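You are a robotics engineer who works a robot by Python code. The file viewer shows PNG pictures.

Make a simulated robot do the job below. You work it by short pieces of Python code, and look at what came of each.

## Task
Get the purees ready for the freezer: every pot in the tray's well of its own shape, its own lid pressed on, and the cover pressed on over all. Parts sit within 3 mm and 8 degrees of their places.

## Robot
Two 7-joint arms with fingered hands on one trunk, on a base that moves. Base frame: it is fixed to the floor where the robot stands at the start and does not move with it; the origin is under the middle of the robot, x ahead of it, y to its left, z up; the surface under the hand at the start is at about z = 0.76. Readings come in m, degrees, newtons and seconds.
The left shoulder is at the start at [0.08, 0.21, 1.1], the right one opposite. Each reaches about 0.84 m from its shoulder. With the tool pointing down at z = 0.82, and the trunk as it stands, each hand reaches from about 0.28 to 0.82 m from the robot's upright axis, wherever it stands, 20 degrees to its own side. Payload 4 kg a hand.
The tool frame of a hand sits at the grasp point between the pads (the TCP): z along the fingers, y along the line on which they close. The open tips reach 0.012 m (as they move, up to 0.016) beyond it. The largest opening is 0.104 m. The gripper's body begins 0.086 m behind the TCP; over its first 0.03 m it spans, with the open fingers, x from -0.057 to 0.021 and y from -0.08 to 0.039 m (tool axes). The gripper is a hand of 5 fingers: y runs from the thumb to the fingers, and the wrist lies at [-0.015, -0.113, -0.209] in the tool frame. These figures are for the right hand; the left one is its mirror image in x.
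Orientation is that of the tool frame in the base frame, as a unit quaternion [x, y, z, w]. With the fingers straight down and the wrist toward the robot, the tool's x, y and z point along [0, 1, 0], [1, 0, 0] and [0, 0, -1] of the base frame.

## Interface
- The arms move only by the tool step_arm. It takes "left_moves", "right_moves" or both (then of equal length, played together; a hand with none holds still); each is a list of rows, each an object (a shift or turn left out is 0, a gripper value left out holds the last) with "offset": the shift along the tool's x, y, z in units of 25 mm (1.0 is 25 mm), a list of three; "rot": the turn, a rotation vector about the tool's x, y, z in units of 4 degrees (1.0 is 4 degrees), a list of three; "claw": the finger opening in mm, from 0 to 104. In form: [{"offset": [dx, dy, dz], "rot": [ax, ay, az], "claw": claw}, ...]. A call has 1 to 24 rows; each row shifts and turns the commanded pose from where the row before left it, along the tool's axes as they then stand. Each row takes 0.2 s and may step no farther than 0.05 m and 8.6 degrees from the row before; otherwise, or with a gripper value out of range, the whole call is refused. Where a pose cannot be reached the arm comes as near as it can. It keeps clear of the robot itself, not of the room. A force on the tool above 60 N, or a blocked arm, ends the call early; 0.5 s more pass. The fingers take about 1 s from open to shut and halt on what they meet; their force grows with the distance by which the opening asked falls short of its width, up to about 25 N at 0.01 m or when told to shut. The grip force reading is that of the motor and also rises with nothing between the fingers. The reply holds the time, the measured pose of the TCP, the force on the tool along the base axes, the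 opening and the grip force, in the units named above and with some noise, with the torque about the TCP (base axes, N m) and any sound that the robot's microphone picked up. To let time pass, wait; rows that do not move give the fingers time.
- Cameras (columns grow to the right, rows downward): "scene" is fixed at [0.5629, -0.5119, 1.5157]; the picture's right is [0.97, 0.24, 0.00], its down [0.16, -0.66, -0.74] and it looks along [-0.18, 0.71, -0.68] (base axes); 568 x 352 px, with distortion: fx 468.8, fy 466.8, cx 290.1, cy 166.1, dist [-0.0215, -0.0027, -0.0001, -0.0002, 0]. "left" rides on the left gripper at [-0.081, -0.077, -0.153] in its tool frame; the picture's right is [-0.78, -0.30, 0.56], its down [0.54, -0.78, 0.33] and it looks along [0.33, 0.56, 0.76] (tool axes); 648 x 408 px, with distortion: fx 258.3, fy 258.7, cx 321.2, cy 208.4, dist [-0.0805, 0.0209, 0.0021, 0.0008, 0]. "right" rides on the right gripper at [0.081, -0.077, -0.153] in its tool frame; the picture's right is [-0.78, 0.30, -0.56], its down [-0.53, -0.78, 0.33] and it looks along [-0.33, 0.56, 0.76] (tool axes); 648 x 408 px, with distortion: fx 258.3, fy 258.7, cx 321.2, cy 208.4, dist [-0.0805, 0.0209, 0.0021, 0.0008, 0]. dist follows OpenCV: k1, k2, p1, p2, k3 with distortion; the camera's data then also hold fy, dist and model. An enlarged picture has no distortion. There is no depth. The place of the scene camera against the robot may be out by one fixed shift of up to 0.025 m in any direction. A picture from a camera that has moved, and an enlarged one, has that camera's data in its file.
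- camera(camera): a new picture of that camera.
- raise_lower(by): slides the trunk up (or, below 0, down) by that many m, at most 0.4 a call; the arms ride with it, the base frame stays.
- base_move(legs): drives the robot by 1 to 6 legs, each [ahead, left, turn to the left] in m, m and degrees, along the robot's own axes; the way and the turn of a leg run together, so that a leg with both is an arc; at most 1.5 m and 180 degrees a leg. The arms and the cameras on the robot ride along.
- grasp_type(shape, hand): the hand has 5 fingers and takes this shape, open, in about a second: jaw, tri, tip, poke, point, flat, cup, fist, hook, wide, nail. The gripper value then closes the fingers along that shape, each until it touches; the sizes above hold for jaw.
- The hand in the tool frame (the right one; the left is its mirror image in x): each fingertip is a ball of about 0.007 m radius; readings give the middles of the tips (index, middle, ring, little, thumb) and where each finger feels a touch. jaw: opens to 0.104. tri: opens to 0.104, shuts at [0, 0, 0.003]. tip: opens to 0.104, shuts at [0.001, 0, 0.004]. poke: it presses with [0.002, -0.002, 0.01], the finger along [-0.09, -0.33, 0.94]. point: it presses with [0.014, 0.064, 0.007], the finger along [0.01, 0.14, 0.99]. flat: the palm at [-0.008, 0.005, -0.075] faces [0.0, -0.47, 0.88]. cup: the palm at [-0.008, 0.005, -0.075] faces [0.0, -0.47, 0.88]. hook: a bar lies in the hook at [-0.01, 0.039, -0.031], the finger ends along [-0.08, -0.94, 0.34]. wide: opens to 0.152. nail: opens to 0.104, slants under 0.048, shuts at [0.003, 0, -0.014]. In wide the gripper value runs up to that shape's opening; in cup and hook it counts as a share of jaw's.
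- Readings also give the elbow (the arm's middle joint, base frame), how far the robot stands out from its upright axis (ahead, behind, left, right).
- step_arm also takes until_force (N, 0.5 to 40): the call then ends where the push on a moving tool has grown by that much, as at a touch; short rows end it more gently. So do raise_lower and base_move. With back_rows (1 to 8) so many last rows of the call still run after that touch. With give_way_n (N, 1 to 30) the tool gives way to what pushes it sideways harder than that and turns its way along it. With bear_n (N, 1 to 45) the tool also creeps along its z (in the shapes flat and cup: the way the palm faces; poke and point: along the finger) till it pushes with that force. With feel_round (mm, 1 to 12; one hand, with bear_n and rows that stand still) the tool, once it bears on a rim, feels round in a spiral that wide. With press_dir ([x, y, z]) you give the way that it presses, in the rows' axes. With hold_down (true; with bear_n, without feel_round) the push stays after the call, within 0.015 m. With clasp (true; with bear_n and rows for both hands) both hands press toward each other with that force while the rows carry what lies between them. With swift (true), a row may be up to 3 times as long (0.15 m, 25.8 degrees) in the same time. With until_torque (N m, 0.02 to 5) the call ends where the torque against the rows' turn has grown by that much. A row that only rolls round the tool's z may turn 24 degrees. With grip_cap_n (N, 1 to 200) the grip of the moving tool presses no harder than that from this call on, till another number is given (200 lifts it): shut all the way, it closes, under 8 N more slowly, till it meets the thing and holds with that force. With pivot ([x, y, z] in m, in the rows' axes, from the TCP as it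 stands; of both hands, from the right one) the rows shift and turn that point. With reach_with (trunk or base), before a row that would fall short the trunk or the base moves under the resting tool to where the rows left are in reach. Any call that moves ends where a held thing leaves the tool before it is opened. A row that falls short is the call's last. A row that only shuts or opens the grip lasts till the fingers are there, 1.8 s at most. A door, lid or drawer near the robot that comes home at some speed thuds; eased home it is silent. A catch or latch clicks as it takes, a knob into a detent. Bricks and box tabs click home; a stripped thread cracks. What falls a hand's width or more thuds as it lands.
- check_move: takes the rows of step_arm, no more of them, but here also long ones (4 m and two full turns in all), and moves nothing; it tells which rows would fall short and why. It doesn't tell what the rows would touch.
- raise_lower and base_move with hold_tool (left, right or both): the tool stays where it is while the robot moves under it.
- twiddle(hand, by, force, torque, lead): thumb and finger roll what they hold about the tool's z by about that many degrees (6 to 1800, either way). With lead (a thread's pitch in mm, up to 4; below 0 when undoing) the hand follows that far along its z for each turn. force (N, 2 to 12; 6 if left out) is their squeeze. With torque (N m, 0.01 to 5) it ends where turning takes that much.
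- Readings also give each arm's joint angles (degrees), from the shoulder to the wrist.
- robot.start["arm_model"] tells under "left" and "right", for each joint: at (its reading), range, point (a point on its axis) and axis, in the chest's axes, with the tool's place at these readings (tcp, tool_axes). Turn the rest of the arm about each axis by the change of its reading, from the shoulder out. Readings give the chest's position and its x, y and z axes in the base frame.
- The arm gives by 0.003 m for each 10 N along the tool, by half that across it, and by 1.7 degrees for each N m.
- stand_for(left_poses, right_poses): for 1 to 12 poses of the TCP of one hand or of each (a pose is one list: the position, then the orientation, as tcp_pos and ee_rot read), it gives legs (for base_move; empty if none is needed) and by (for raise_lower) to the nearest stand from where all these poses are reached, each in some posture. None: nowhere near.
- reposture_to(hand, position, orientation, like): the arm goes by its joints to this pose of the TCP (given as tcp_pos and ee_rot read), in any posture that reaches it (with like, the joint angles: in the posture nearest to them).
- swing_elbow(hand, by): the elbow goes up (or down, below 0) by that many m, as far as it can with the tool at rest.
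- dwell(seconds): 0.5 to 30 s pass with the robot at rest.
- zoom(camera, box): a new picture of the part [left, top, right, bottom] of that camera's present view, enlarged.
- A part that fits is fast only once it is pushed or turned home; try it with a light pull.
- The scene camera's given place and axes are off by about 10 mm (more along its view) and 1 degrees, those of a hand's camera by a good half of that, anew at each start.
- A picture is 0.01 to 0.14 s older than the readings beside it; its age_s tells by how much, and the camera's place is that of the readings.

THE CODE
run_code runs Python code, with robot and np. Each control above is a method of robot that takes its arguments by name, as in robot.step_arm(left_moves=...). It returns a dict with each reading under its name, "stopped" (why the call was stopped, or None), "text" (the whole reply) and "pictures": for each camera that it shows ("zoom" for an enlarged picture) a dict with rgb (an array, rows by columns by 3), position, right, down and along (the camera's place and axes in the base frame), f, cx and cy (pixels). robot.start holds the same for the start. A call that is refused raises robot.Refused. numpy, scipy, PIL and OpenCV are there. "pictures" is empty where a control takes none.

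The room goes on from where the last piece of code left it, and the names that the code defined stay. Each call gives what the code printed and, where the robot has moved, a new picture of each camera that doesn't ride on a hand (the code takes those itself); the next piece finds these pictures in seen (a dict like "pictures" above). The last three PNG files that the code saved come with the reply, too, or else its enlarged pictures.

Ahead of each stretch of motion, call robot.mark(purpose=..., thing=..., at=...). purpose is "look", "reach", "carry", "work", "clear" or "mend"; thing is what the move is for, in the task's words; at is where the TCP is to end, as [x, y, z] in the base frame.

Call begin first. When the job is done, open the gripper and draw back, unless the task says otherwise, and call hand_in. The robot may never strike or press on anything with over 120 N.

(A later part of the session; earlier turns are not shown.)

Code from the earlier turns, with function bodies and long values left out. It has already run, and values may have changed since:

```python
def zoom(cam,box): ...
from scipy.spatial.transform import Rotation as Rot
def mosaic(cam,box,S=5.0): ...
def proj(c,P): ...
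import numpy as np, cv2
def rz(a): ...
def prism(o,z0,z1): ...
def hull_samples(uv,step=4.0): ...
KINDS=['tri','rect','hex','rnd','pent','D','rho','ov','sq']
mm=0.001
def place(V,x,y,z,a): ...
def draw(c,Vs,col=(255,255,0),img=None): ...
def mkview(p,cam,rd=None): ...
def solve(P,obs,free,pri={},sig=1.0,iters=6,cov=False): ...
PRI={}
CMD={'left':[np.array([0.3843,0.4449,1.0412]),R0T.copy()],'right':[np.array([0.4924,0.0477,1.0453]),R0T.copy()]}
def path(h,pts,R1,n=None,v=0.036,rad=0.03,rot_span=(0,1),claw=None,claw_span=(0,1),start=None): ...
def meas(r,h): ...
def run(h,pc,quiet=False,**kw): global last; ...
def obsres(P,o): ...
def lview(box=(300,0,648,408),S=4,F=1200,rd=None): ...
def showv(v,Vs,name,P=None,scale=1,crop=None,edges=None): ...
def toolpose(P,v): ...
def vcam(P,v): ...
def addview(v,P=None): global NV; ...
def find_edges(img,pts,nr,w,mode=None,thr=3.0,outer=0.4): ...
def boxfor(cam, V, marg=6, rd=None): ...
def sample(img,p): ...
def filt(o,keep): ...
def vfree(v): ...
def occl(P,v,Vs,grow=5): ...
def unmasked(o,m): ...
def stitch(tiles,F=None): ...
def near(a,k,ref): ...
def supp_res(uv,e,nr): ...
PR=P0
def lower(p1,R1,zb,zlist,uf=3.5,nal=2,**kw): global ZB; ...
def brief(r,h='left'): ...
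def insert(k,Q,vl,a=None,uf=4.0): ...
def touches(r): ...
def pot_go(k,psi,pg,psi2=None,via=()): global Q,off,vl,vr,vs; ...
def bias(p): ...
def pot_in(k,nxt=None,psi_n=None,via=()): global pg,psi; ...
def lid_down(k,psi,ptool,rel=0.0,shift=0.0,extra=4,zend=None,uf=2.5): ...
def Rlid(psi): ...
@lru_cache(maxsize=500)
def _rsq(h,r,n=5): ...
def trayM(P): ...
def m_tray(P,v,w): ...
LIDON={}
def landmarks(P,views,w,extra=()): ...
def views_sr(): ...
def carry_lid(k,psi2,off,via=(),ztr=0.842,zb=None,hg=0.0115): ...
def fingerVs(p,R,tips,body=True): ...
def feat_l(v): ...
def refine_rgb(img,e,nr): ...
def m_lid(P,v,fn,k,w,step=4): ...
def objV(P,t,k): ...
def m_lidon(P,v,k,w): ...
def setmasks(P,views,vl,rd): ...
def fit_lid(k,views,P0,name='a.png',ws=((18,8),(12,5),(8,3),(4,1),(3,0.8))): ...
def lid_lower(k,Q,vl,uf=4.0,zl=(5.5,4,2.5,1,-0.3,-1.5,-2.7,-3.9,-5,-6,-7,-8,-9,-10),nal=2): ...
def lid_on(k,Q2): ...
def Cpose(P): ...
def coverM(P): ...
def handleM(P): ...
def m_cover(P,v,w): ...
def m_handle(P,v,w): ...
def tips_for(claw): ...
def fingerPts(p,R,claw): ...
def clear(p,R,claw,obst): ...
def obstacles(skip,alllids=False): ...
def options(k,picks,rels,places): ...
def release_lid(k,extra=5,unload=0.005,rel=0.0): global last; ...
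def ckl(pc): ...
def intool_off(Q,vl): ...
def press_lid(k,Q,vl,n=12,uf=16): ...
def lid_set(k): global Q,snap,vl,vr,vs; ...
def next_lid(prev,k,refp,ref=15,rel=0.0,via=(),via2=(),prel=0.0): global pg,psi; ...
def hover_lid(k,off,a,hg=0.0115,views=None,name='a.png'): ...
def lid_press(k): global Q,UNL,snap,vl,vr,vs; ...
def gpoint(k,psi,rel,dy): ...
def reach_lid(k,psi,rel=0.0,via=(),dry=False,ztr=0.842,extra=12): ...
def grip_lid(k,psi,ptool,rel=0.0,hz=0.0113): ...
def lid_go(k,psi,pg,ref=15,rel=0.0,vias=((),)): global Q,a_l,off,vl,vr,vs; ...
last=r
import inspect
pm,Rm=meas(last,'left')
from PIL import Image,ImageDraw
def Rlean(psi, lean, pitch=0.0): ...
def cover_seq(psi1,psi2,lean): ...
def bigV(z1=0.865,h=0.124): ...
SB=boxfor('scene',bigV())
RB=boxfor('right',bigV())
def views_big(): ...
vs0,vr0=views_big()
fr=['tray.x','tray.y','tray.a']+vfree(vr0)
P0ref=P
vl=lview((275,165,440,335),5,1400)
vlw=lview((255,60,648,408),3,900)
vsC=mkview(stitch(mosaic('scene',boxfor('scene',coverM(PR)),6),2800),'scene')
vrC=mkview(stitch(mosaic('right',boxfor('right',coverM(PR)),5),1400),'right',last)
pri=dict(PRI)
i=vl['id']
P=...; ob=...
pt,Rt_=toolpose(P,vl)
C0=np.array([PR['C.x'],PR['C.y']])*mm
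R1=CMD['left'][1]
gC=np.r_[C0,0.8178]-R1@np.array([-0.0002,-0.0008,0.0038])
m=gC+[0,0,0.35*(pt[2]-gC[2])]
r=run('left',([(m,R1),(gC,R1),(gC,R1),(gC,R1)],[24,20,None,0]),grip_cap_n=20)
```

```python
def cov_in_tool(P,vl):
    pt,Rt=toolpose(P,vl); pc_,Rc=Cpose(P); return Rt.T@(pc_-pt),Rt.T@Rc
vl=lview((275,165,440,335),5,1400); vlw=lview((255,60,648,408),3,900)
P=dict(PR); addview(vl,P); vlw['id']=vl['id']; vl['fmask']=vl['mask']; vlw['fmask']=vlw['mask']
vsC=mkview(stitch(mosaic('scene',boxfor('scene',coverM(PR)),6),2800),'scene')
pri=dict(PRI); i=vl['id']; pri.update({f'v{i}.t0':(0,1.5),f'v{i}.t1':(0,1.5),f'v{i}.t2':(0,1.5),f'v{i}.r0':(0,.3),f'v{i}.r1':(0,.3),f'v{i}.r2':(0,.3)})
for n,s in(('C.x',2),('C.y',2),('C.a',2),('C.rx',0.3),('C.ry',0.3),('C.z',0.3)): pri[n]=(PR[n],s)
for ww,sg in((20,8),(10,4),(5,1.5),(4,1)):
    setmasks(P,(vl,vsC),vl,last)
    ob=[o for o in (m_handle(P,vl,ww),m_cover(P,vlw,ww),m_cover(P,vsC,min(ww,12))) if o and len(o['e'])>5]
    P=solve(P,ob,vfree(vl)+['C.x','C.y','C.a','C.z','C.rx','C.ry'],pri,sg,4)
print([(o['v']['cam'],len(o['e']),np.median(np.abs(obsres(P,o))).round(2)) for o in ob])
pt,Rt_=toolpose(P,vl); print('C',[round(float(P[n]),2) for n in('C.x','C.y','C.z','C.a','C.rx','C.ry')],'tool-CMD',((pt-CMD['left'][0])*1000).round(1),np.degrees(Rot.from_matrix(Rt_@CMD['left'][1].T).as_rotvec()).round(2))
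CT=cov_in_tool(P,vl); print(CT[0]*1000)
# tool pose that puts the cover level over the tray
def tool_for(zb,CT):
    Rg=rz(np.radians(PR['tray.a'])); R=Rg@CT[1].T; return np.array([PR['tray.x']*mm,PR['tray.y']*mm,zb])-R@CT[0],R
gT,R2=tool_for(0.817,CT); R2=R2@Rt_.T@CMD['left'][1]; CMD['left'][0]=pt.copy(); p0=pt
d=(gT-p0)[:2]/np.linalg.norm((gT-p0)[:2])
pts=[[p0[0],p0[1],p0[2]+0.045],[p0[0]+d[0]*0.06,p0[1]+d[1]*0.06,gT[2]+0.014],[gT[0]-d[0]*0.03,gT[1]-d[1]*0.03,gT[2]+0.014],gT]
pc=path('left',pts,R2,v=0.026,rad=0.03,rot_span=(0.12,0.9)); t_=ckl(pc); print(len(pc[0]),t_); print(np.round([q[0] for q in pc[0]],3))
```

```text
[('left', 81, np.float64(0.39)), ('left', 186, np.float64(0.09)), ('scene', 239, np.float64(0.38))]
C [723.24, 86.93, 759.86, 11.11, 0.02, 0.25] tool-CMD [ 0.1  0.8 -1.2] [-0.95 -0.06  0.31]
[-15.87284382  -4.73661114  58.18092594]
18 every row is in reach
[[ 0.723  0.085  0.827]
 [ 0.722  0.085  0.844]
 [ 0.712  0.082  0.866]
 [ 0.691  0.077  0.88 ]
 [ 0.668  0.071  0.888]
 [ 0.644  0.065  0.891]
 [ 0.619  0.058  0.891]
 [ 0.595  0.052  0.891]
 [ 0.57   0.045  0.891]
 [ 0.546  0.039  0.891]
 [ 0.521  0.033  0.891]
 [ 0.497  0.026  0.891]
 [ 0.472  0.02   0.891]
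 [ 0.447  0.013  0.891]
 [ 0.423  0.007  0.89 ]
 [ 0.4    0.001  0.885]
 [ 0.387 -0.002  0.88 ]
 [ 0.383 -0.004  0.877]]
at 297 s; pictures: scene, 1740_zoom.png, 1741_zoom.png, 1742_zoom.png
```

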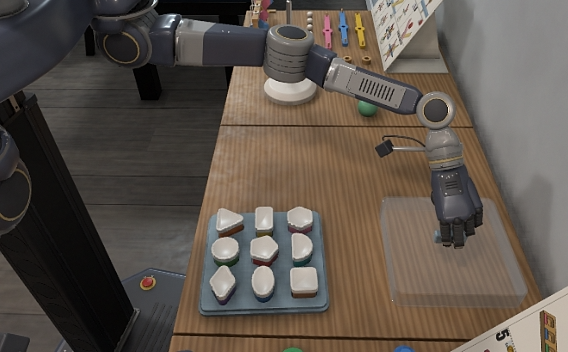

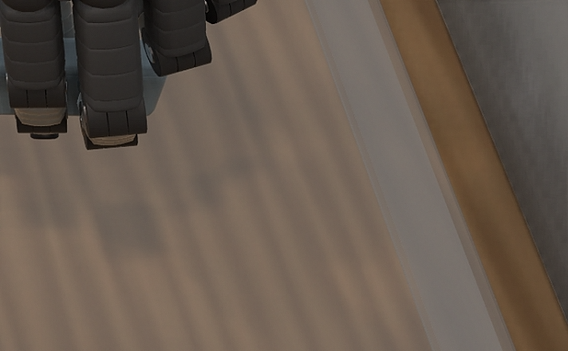

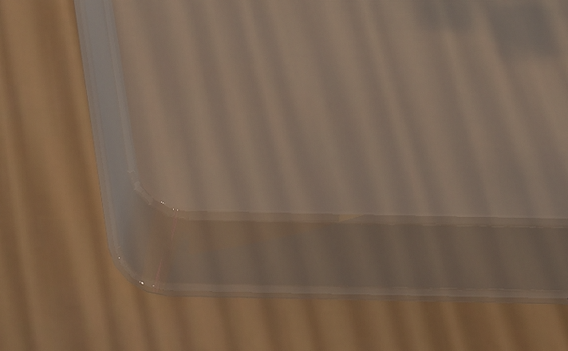

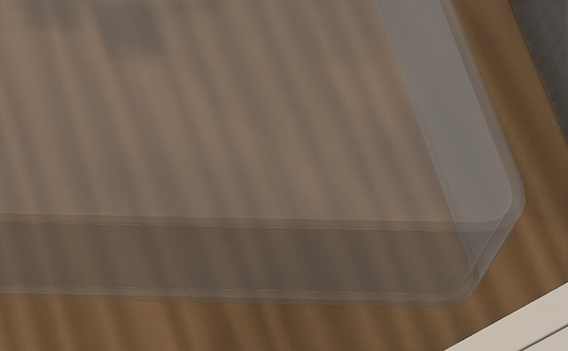

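```python
robot.mark(purpose='carry',thing='cover',at=[gT[0],gT[1],0.831])
r=run('left',pc); print(r['left_elbow'],r['left_joint angles'],r['left_fingertips'],'out of reach' in r['text'])
vs,vr=views_big(); vl=lview((275,165,440,335),5,1400); vlw=lview((255,0,648,408),3,900)
Image.fromarray(vs['rgb']).save('a.png'); Image.fromarray(vr['rgb']).save('b.png'); Image.fromarray(vlw['rgb']).resize((vlw['rgb'].shape[1]*2//3,vlw['rgb'].shape[0]*2//3)).save('c.png')
```

```text
t=300.9 left p=[384.   -7.  878.2] psi=-75.90 dp=[ 1.4 -3.4  0.7] dR=[-0.03 -0.08  0.1 ] F=[-0.3, 0.3, -2.0] T=[0.02, 0.0, -0.02] w=0.0104 gf=20.2 stopped= ['left_touch: [[-0.008, 0.006, 0.0038], [0.0089, 0.0062, 0.0033], -, -, [0.0004, -0.0097, 0.0031]]']
[0.3113, 0.3909, 1.1602] [34.1, 100.4, -101.8, 122.2, 61.7, -41.1, 23.1] [[-0.0086, 0.0112, 0.0037], [0.0088, 0.0098, 0.0021], [0.0246, -0.0043, -0.0661], [0.0374, -0.0045, -0.0712], [-0.0004, -0.015, 0.002]] False
at 301 s; pictures: scene, a.png, b.png, c.png
```

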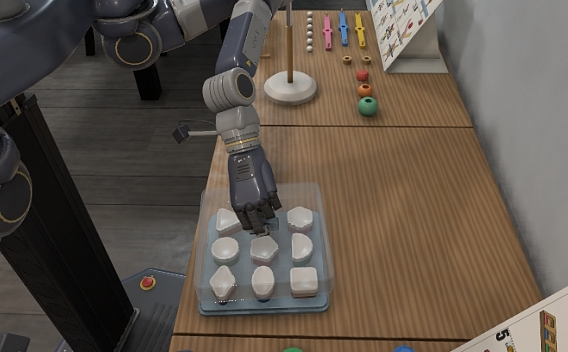

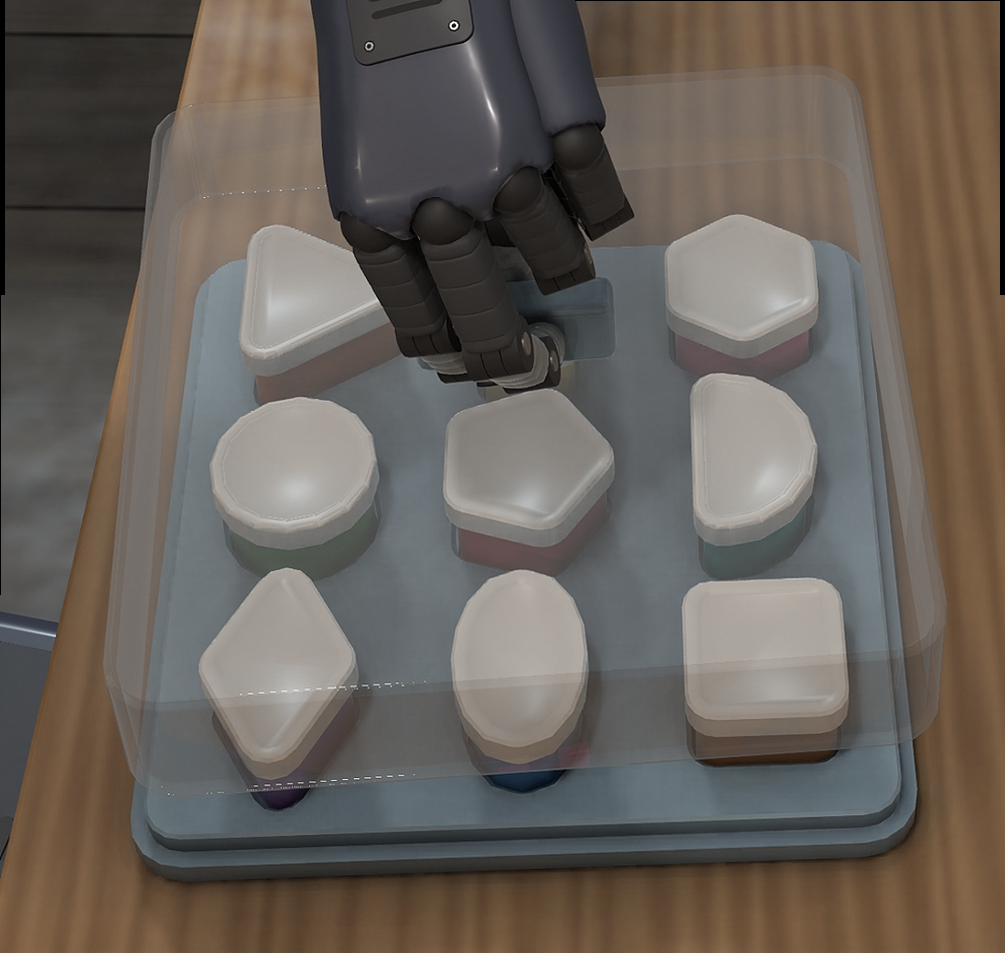

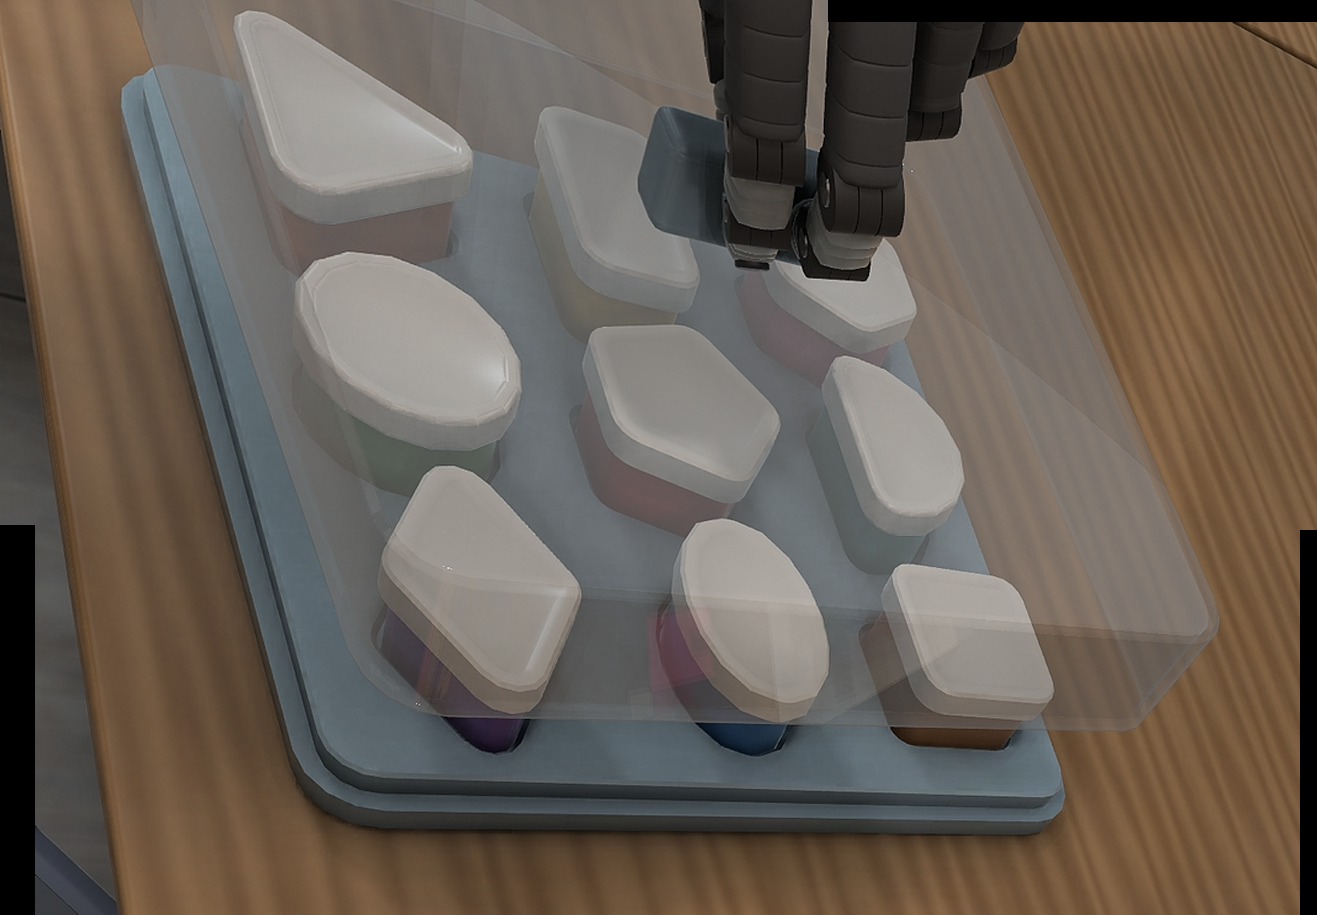

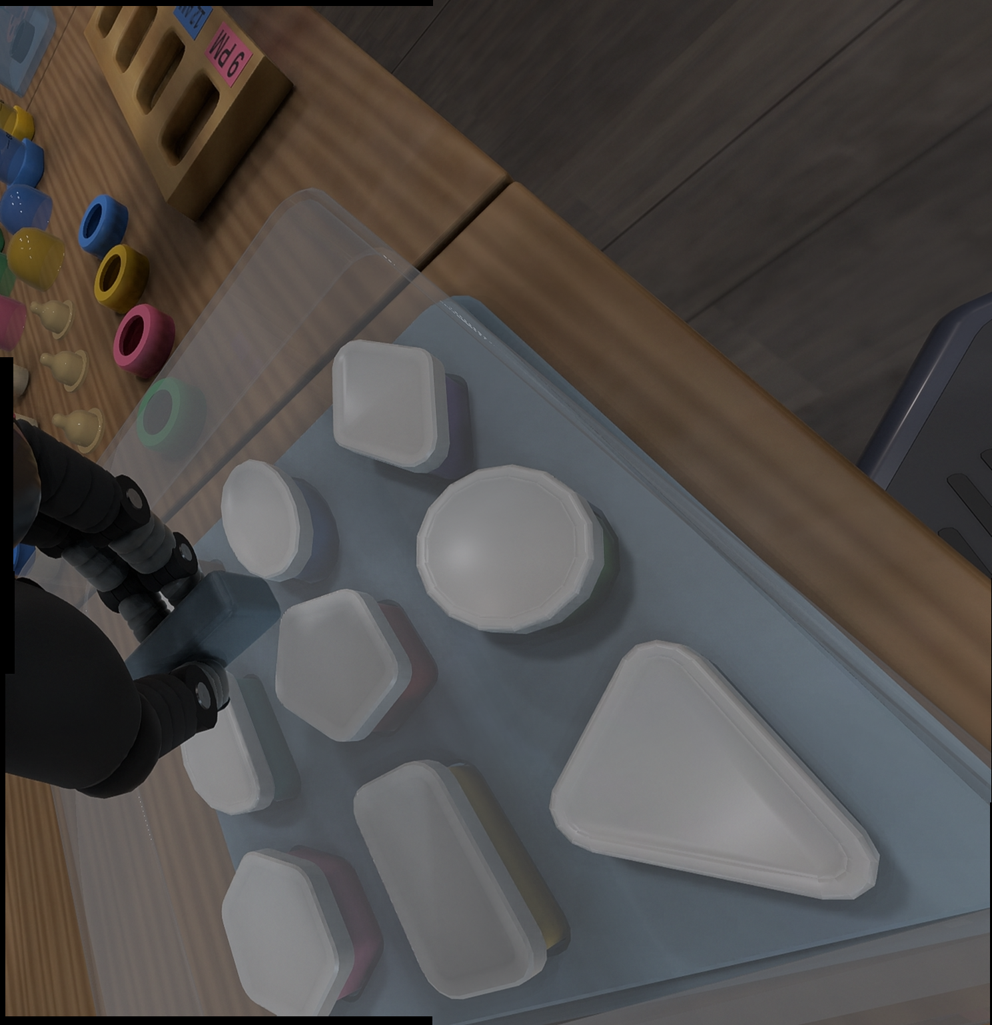

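```python
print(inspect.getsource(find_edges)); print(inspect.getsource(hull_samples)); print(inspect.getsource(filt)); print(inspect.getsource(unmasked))
def diffimg(v,ref,outside):
    A=cv2.GaussianBlur(v['rgb'].astype(np.float32),(0,0),1.0); B=cv2.GaussianBlur(ref['rgb'].astype(np.float32),(0,0),1.0)
    H,W=A.shape[:2]
    if B.shape!=A.shape: 
        B2=np.zeros_like(A); h,w=min(H,B.shape[0]),min(W,B.shape[1]); B2[:h,:w]=B[:h,:w]; B=B2
    ok=outside&(A.sum(-1)>20)&(B.sum(-1)>20); ok=cv2.erode(ok.astype(np.uint8),np.ones((9,9),np.uint8))
    Mw=np.array([[1,0,v['cx']*0+ref['cx']-v['cx']],[0,1,ref['cy']-v['cy']]],np.float32)
    try: _,Mw=cv2.findTransformECC(A.mean(-1),B.mean(-1),Mw,cv2.MOTION_EUCLIDEAN,(3,40,1e-5),ok,5)
    except Exception as e: print('ecc failed')
    B=cv2.warpAffine(B,Mw,(W,H),flags=cv2.INTER_LINEAR|cv2.WARP_INVERSE_MAP)
    ok=ok>0; g=np.median(A[ok]/np.maximum(B[ok],1),axis=0)
    D=A-B*g; D[(A.sum(-1)<20)|(B.sum(-1)<20)]=0
    return D,Mw,g
pm,Rm=meas(last,'left')
def set_cover(P,p,R):
    z=R[:,2]; ax=np.cross([0,0,1],z); s=np.linalg.norm(ax); rv=ax/max(s,1e-9)*np.arcsin(s); R0=cv2.Rodrigues(-rv)[0]@R
    P.update({'C.x':p[0]*1000,'C.y':p[1]*1000,'C.z':p[2]*1000,'C.rx':np.degrees(rv[0]),'C.ry':np.degrees(rv[1]),'C.a':np.degrees(np.arctan2(R0[1,0],R0[0,0]))})
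P=dict(PR); set_cover(P,pm+Rm@CT[0],Rm@CT[1]); print([round(float(P[n]),2) for n in('C.x','C.y','C.z','C.a','C.rx','C.ry')])
addview(vr,P)
for v,ref,nm in((vs,vs0,'a.png'),(vr,vr0,'b.png')):
    out=~occl(P,v,[coverM(P)]+fingerVs(pm,Rm,last['left_fingertips']),30)
    D,Mw,g=diffimg(v,ref,out); v['D']=D; print(Mw.round(3),g.round(3))
    im=np.clip(128+D*3,0,255).astype(np.uint8); Image.fromarray(draw(vcam(P,v),[coverM(P)],img=im)).save(nm)
```

```text
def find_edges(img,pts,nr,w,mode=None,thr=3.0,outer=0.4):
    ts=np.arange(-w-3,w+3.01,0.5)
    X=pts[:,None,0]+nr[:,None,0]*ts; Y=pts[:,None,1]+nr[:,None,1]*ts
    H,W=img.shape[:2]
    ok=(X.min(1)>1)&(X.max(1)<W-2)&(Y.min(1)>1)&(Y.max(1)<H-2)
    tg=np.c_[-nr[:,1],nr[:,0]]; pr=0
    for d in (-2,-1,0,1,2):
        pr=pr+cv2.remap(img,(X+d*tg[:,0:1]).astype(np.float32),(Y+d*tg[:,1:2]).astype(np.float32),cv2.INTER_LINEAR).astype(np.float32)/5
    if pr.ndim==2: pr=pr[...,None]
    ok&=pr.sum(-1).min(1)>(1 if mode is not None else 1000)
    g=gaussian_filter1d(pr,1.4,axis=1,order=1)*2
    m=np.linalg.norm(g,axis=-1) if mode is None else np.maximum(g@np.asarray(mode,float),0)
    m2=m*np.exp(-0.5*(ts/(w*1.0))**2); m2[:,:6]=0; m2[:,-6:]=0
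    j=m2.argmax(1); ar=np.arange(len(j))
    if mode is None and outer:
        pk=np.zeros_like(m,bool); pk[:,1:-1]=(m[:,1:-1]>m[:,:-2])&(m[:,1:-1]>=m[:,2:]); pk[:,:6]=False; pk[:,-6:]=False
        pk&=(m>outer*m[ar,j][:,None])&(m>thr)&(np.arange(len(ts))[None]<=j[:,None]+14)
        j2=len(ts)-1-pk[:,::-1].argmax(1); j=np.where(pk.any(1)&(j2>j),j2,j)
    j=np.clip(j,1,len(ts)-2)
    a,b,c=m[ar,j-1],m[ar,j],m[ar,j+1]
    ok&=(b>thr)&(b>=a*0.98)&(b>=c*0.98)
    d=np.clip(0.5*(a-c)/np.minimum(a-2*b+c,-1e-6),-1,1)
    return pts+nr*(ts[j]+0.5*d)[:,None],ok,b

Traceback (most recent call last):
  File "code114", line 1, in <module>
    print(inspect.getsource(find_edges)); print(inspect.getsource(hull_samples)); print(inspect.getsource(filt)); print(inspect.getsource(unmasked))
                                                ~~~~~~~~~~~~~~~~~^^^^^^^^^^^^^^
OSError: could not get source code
at 301 s; pictures: none, as the robot has not moved
```

```python
def diffimg(v,ref,outside):
    A=cv2.GaussianBlur(v['rgb'].astype(np.float32),(0,0),1.0); B=cv2.GaussianBlur(ref['rgb'].astype(np.float32),(0,0),1.0)
    H,W=A.shape[:2]
    if B.shape!=A.shape: 
        B2=np.zeros_like(A); h,w=min(H,B.shape[0]),min(W,B.shape[1]); B2[:h,:w]=B[:h,:w]; B=B2
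    ok=outside&(A.sum(-1)>20)&(B.sum(-1)>20); ok=cv2.erode(ok.astype(np.uint8),np.ones((9,9),np.uint8))
    Mw=np.array([[1,0,ref['cx']-v['cx']],[0,1,ref['cy']-v['cy']]],np.float32)
    try: _,Mw=cv2.findTransformECC(A.mean(-1),B.mean(-1),Mw,cv2.MOTION_EUCLIDEAN,(3,40,1e-5),ok,5)
    except Exception as e: print('ecc failed')
    B=cv2.warpAffine(B,Mw,(W,H),flags=cv2.INTER_LINEAR|cv2.WARP_INVERSE_MAP)
    ok=ok>0; g=np.median(A[ok]/np.maximum(B[ok],1),axis=0)
    D=A-B*g; D[(A.sum(-1)<20)|(B.sum(-1)<20)]=0
    return D,Mw,g
pm,Rm=meas(last,'left')
def set_cover(P,p,R):
    z=R[:,2]; ax=np.cross([0,0,1],z); s=np.linalg.norm(ax); rv=ax/max(s,1e-9)*np.arcsin(s); R0=cv2.Rodrigues(-rv)[0]@R
    P.update({'C.x':p[0]*1000,'C.y':p[1]*1000,'C.z':p[2]*1000,'C.rx':np.degrees(rv[0]),'C.ry':np.degrees(rv[1]),'C.a':np.degrees(np.arctan2(R0[1,0],R0[0,0]))})
P=dict(PR); set_cover(P,pm+Rm@CT[0],Rm@CT[1]); print([round(float(P[n]),2) for n in('C.x','C.y','C.z','C.a','C.rx','C.ry')])
addview(vr,P)
for v,ref,nm in((vs,vs0,'a.png'),(vr,vr0,'b.png')):
    out=~occl(P,v,[coverM(P)]+fingerVs(pm,Rm,last['left_fingertips']),30)
    D,Mw,g=diffimg(v,ref,out); v['D']=D; print(Mw.round(3),g.round(3))
    im=np.clip(128+D*3,0,255).astype(np.uint8); Image.fromarray(draw(vcam(P,v),[coverM(P)],img=im)).save(nm)
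```

```text
[384.45, -4.21, 817.77, 14.4, 0.92, 0.04]
[[ 1.     0.    -0.011]
 [-0.     1.     0.014]] [0.996 0.996 0.997]
[[ 1.    -0.     0.854]
 [ 0.     1.     0.386]] [0.979 0.975 0.973]
at 301 s; pictures: a.png, b.png
```

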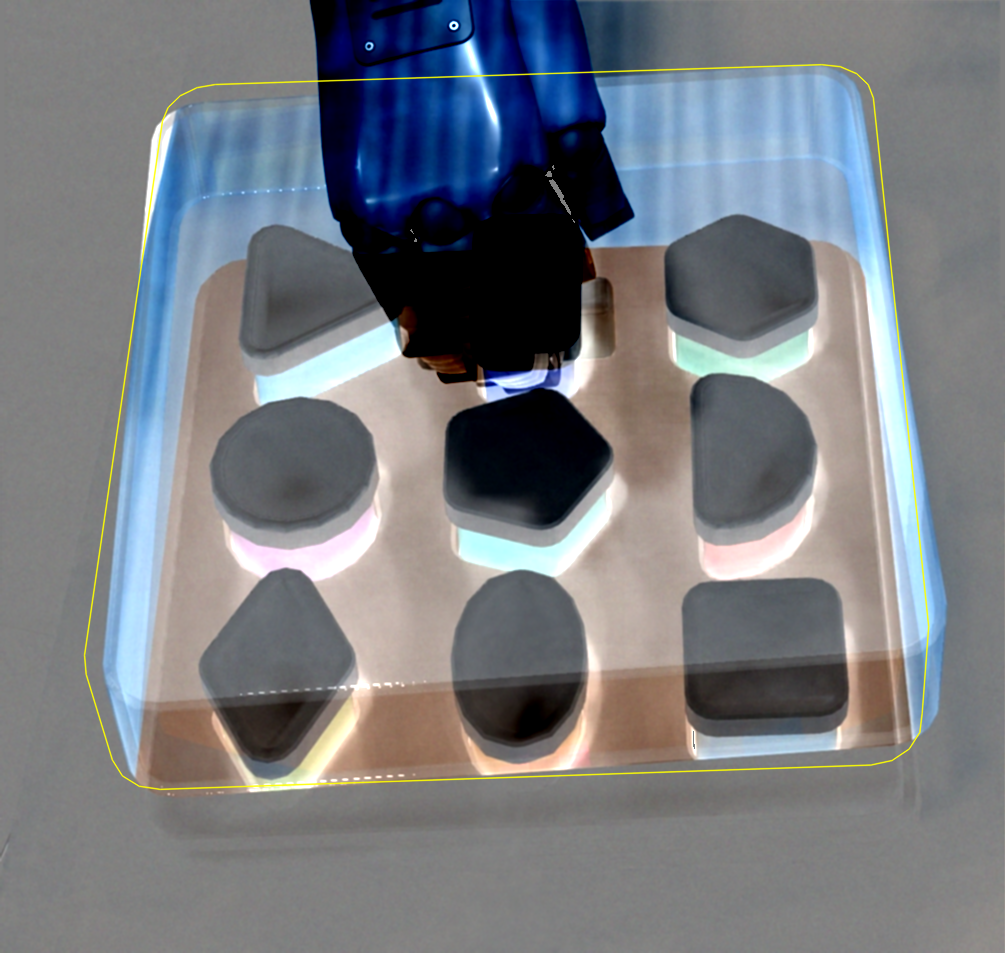

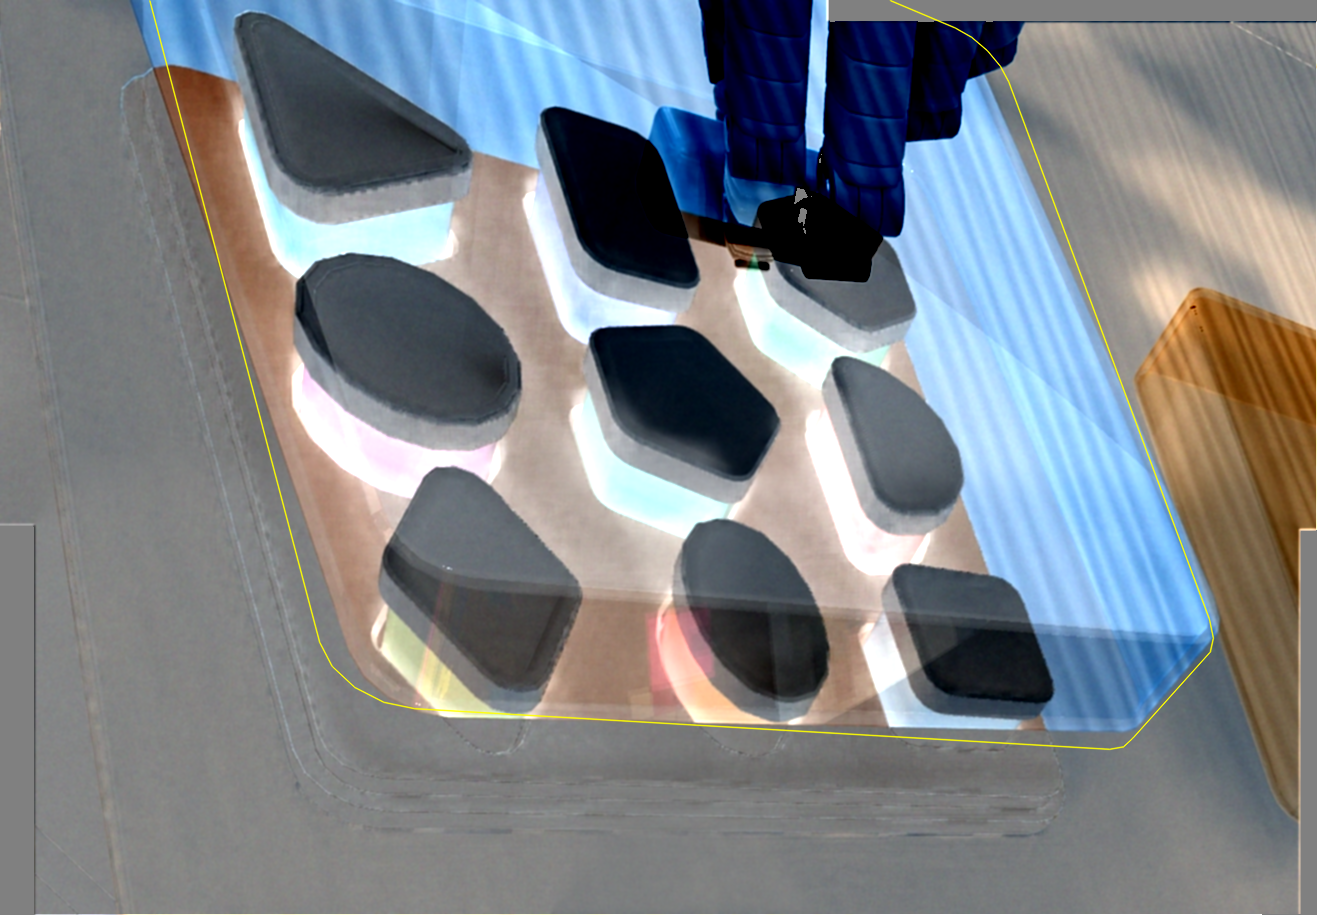

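```python
def m_coverD(P,v,w,thr=0.9):
    c=vcam(P,v); uv=proj(c,coverM(P)); pts,nr=hull_samples(uv,8)
    D=v['D']; lum=D.mean(-1,keepdims=True); img=((D-lum)+0.3*lum+500).astype(np.float32)
    e,ok,b=find_edges(img,pts,nr,w,None,thr,0.35)
    m=v['fmask']; H,W=m.shape
    ok&=~m[np.clip(pts[:,1].astype(int),0,H-1),np.clip(pts[:,0].astype(int),0,W-1)]
    Dc=(D-lum).astype(np.float32); ci=np.linalg.norm(sample(Dc,e-4*nr),axis=1); co=np.linalg.norm(sample(Dc,e+5*nr),axis=1)
    ok&=(ci>co+3)&(co<6)
    return dict(v=v,fn=coverM,e=e[ok],n=nr[ok],tot=len(pts))
CF=['C.x','C.y','C.z','C.a','C.rx','C.ry']
def fit_cover(Cguess=None,views=None,ws=((30,12),(14,5),(6,2),(4,1),(4,0.8)),CTg=None):
    vs,vr,vl,vlw=views or (*views_big(),lview((275,165,440,335),5,1400),lview((255,0,648,408),3,900))
    P=dict(PR); pm,Rm=meas(last,'left'); CTg=CTg or CT; set_cover(P,pm+Rm@CTg[0],Rm@CTg[1])
    addview(vr,P); addview(vl,P); vlw['id']=vl['id']; vlw['fmask']=vlw['mask']
    pri=dict(PRI); i=vl['id']; pri.update({f'v{i}.t0':(0,1.5),f'v{i}.t1':(0,1.5),f'v{i}.t2':(0,1.5),f'v{i}.r0':(0,.3),f'v{i}.r1':(0,.3),f'v{i}.r2':(0,.3)})
    for n in CF: pri[n]=(P[n],5)
    setmasks(P,(vl,vs,vr),vl,last); F=fingerVs(pm,Rm,last['left_fingertips'])
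    for v,ref in((vs,vs0),(vr,vr0)):
        v['D'],Mw,g=diffimg(v,ref,~occl(P,v,[coverM(P)]+F,30)); v['fmask']=v['mask']=occl(P,v,F,14)
    tf=['tray.x','tray.y','tray.a']
    for n in tf: pri[n]=(PR[n],0.5)
    for ww,sg in ws:
        oc=[m_coverD(P,vs,ww),m_coverD(P,vr,ww),m_cover(P,vlw,ww),m_handle(P,vl,ww)]; oc=[o for o in oc if o and len(o['e'])>5]
        lm=[]
        for v in (vs,vr,vlw):
            for k in KINDS:
                o=unmasked(m_lidon(P,v,k,min(ww,10)),v['mask']|occl(P,v,[handleM(P)],8))
                if o: o['w']=0.05; lm.append(o)
            o=unmasked(m_tray(P,v,min(ww,8)),v['mask']|occl(P,v,[coverM(P)],6))
            if o: lm.append(o)
        P=solve(P,oc+lm,CF+vfree(vl)+vfree(vr)+(tf if ww<5 else []),pri,sg,4)
    P,sd=solve(P,oc+lm,CF+vfree(vl)+vfree(vr)+tf,pri,sg,2,cov=True)
    print([(o['v']['cam'],len(o['e']),float(np.median(np.abs(obsres(P,o))).round(2))) for o in oc],'landmarks',[(c,len([o for o in lm if o['v']['cam']==c]),float(np.median(np.abs(np.concatenate([obsres(P,o) for o in lm if o['v']['cam']==c]+[[0]]))).round(2))) for c in('left','scene','right')])
    print(' '.join(f'{n}={P[n]:.2f}±{sd[n]:.2f}' for n in CF+tf))
    pt,Rt=toolpose(P,vl); print('tool-CMD',((pt-CMD['left'][0])*1000).round(1),np.degrees(Rot.from_matrix(Rt@CMD['left'][1].T).as_rotvec()).round(2),'tool-meas',((pt-pm)*1000).round(1))
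    ct=cov_in_tool(P,vl); print('in tool',(ct[0]*1000).round(1),'turn in grip since pick',np.degrees(Rot.from_matrix(Rt@ct[1]@CT0[1].T@Rt.T).as_rotvec()).round(2))
    print('cover-tray',np.round([P['C.x']-P['tray.x'],P['C.y']-P['tray.y'],P['C.z']-770.45,P['C.a']-P['tray.a']],2))
    showv(vs,[coverM(P),handleM(P)],'a.png',P,edges=oc); showv(vr,[coverM(P),handleM(P)],'b.png',P,edges=oc); showv(vlw,[coverM(P),handleM(P)],'c.png',P,edges=oc,scale=0.6)
    return P,ct,(vs,vr,vl,vlw)
for j in LIDON:
    for c in 'xyza': PR[f'lid.{j}.{c}']=P0ref[f'lid.{j}.{c}']
CT0=CT
Q,CT,VW=fit_cover(views=(vs,vr,vl,vlw))
```

```text
[('scene', 287, 0.2), ('right', 247, 0.29), ('left', 156, 0.13), ('left', 44, 0.64)] landmarks [('left', 9, 0.3), ('scene', 9, 0.13), ('right', 10, 0.2)]
C.x=385.32±0.05 C.y=-3.94±0.06 C.z=816.38±0.07 C.a=17.02±0.02 C.rx=-0.89±0.05 C.ry=-0.16±0.06 tray.x=383.08±0.10 tray.y=-1.59±0.30 tray.a=14.59±0.08
tool-CMD [ 1.7 -1.3  0.6] [-0.29  0.02  0.04] tool-meas [ 0.3  2.2 -0.1]
in tool [-16.   -3.1  59.5] turn in grip since pick [-1.54 -0.28  2.69]
cover-tray [ 2.24 -2.34 45.93  2.43]
at 301 s; pictures: a.png, b.png, c.png
```

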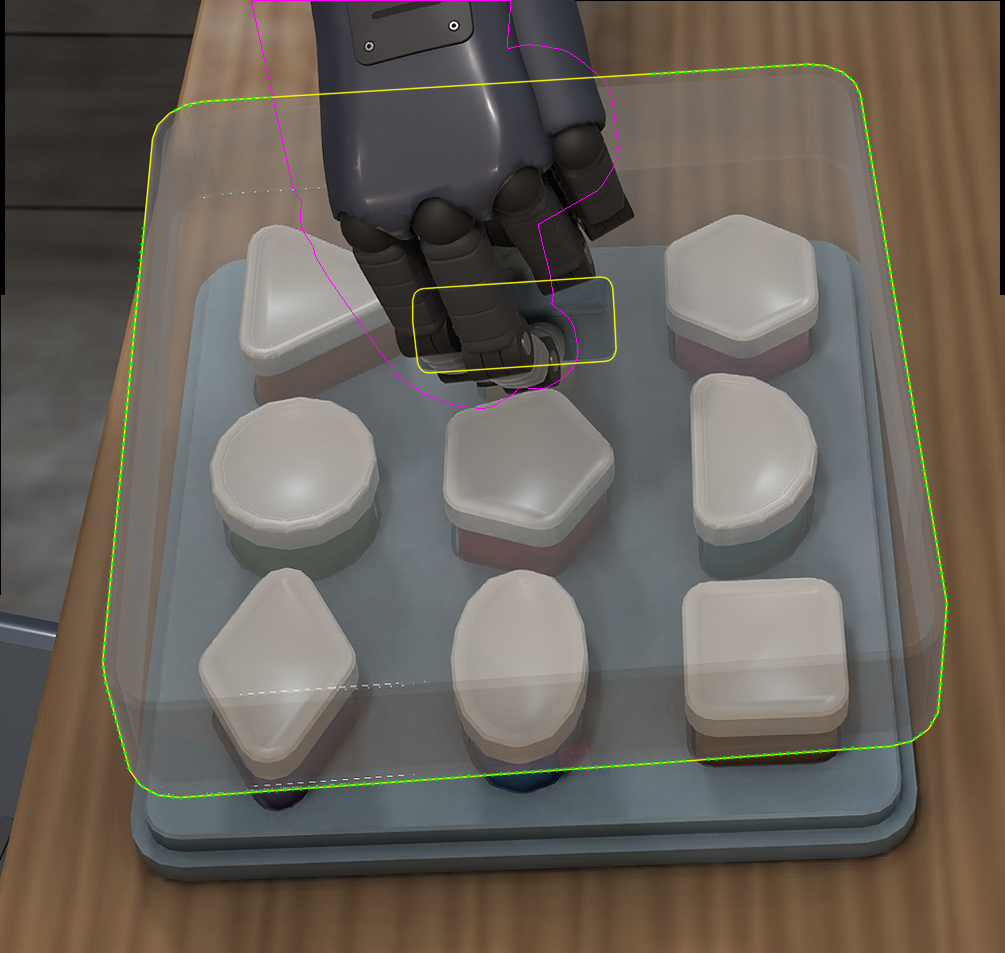

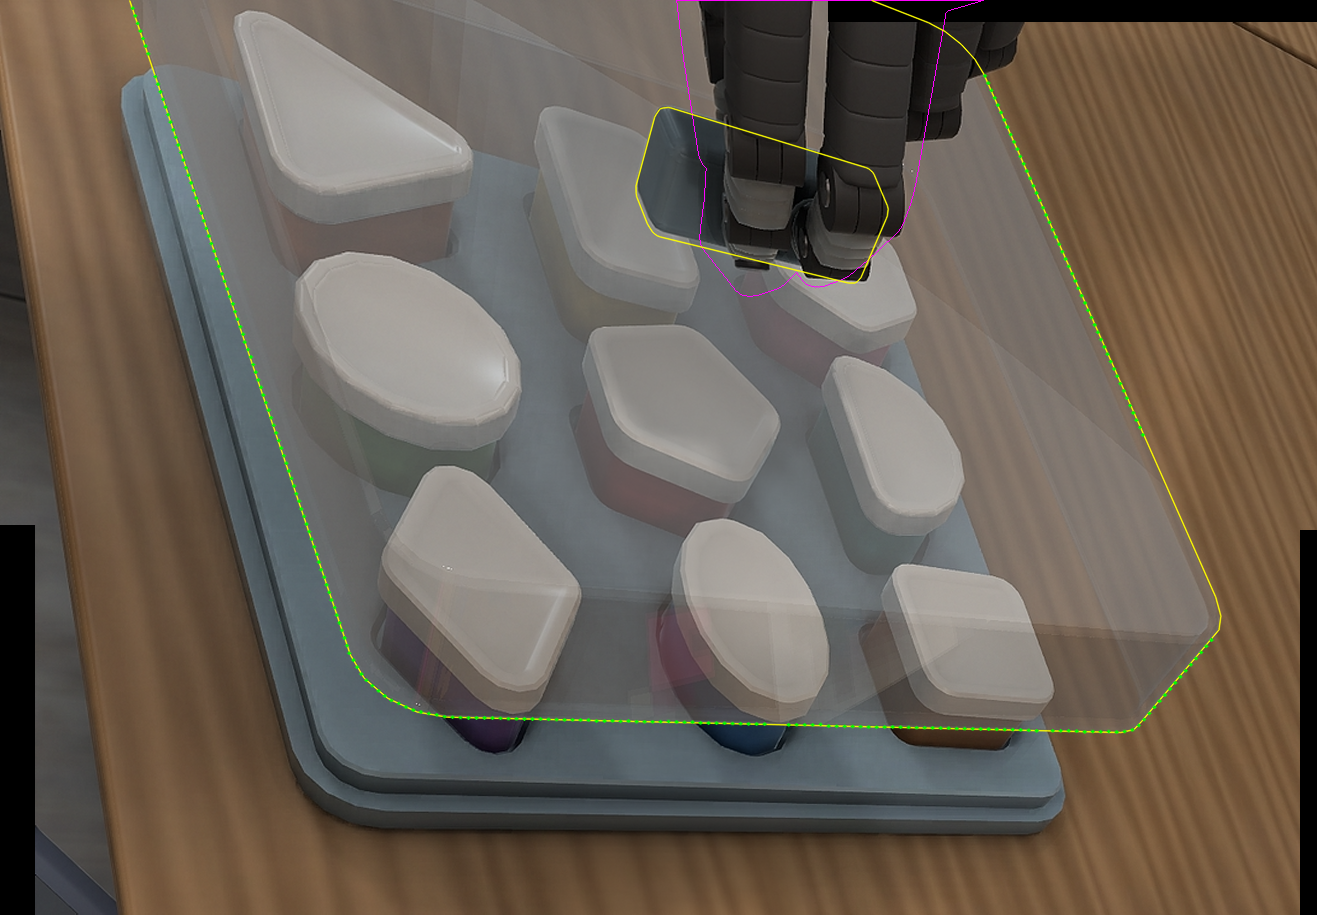

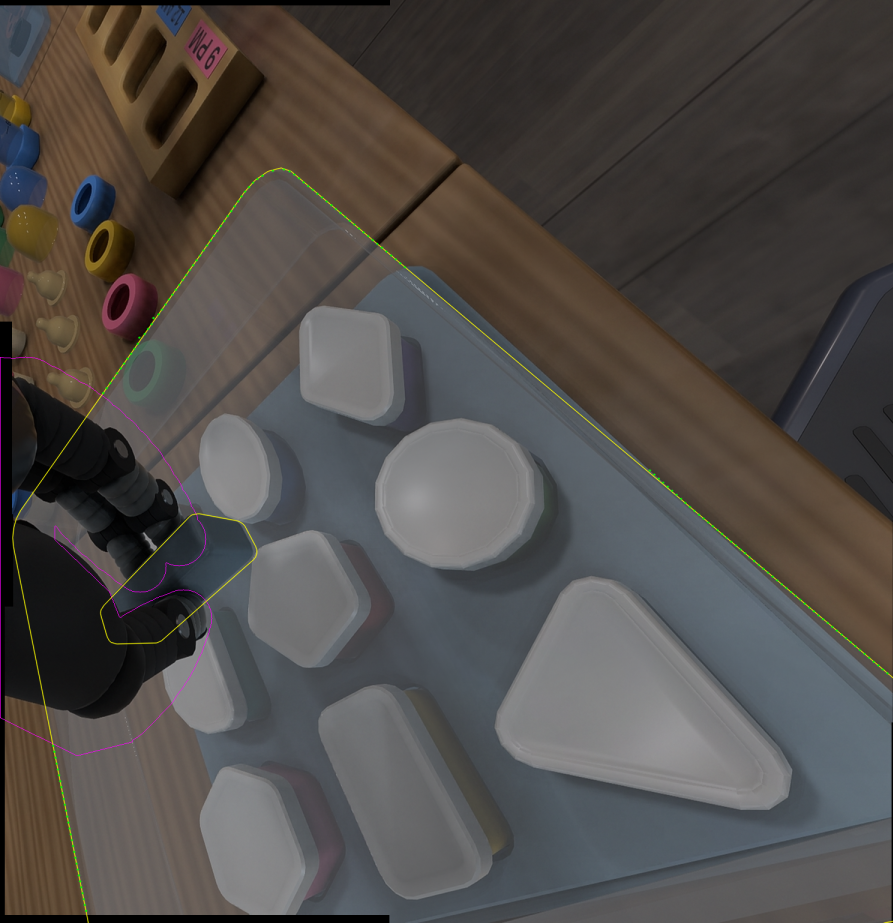

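```python
def cover_aligned(Q,vl,tilt=1.0,gain=1.0):
    pt,_=toolpose(Q,vl); CMD['left'][0]=pt.copy(); pc_,Rc=Cpose(Q)
    Rg=cv2.Rodrigues(np.radians([Q['C.rx'],Q['C.ry'],0])*(1-tilt))[0]@rz(np.radians(Q['C.a']+gain*(Q['tray.a']-Q['C.a']))); D=Rg@Rc.T
    xy=pc_[:2]+gain*(np.array([Q['tray.x'],Q['tray.y']])*mm-pc_[:2])
    return np.r_[xy,pc_[2]]+D@(pt-pc_),D@CMD['left'][1],pc_[2]
p1,R1,zb=cover_aligned(Q,VW[2]); p0,R0=CMD['left']; rv=Rot.from_matrix(R1@R0.T).as_rotvec()
poses=[]
for z,u in((0.8135,0.5),(0.809,1),(0.802,1),(0.794,1),(0.7875,1),(0.7842,1),(0.783,1)):
    poses.append((p0*(1-u)+p1*u+[0,0,z-zb],Rot.from_rotvec(rv*u).as_matrix()@R0))
pc=(poses,[None]*len(poses)); t_=ckl(pc); print(t_)
if t_.startswith('every'):
    r=run('left',pc); print(r['left_joint angles'],r['left_fingertips'])
    Q,CT,VW=fit_cover()
```

```text
every row is in reach
t=302.7 left p=[381.   -3.1 842.7] psi=-78.20 dp=[-1.2  0.3 -2. ] dR=[ 0.12 -0.32  0.23] F=[-0.3, 0.2, -1.4] T=[0.04, 0.0, -0.03] w=0.0105 gf=20.1 stopped= ['left_touch: [[-0.0083, 0.0064, 0.003], [0.009, 0.0054, 0.0029], -, -, [0.0006, -0.0101, 0.0029]]']
[33.2, 95.9, -107.3, 120.9, 55.2, -39.2, 22.2] [[-0.0086, 0.0093, 0.0041], [0.009, 0.0102, 0.0033], [0.0246, -0.0043, -0.0661], [0.0374, -0.0045, -0.0712], [-0.0004, -0.015, 0.002]]
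[('scene', 256, 0.7), ('right', 255, 0.52), ('left', 95, 0.87), ('left', 97, 0.69)] landmarks [('left', 9, 0.22), ('scene', 9, 0.13), ('right', 10, 0.2)]
C.x=383.27±0.07 C.y=-0.78±0.10 C.z=782.76±0.08 C.a=13.42±0.04 C.rx=0.95±0.09 C.ry=0.83±0.08 tray.x=383.13±0.11 tray.y=-1.49±0.32 tray.a=14.58±0.06
tool-CMD [ 0.2 -0.  -1.3] [-0.09 -0.2   0.16] tool-meas [ 1.4 -0.3  0.7]
in tool [-15.9  -3.7  58.5] turn in grip since pick [-0.8   0.81  1.41]
cover-tray [ 0.14  0.71 12.31 -1.16]
at 303 s; pictures: scene, a.png, b.png, c.png
```

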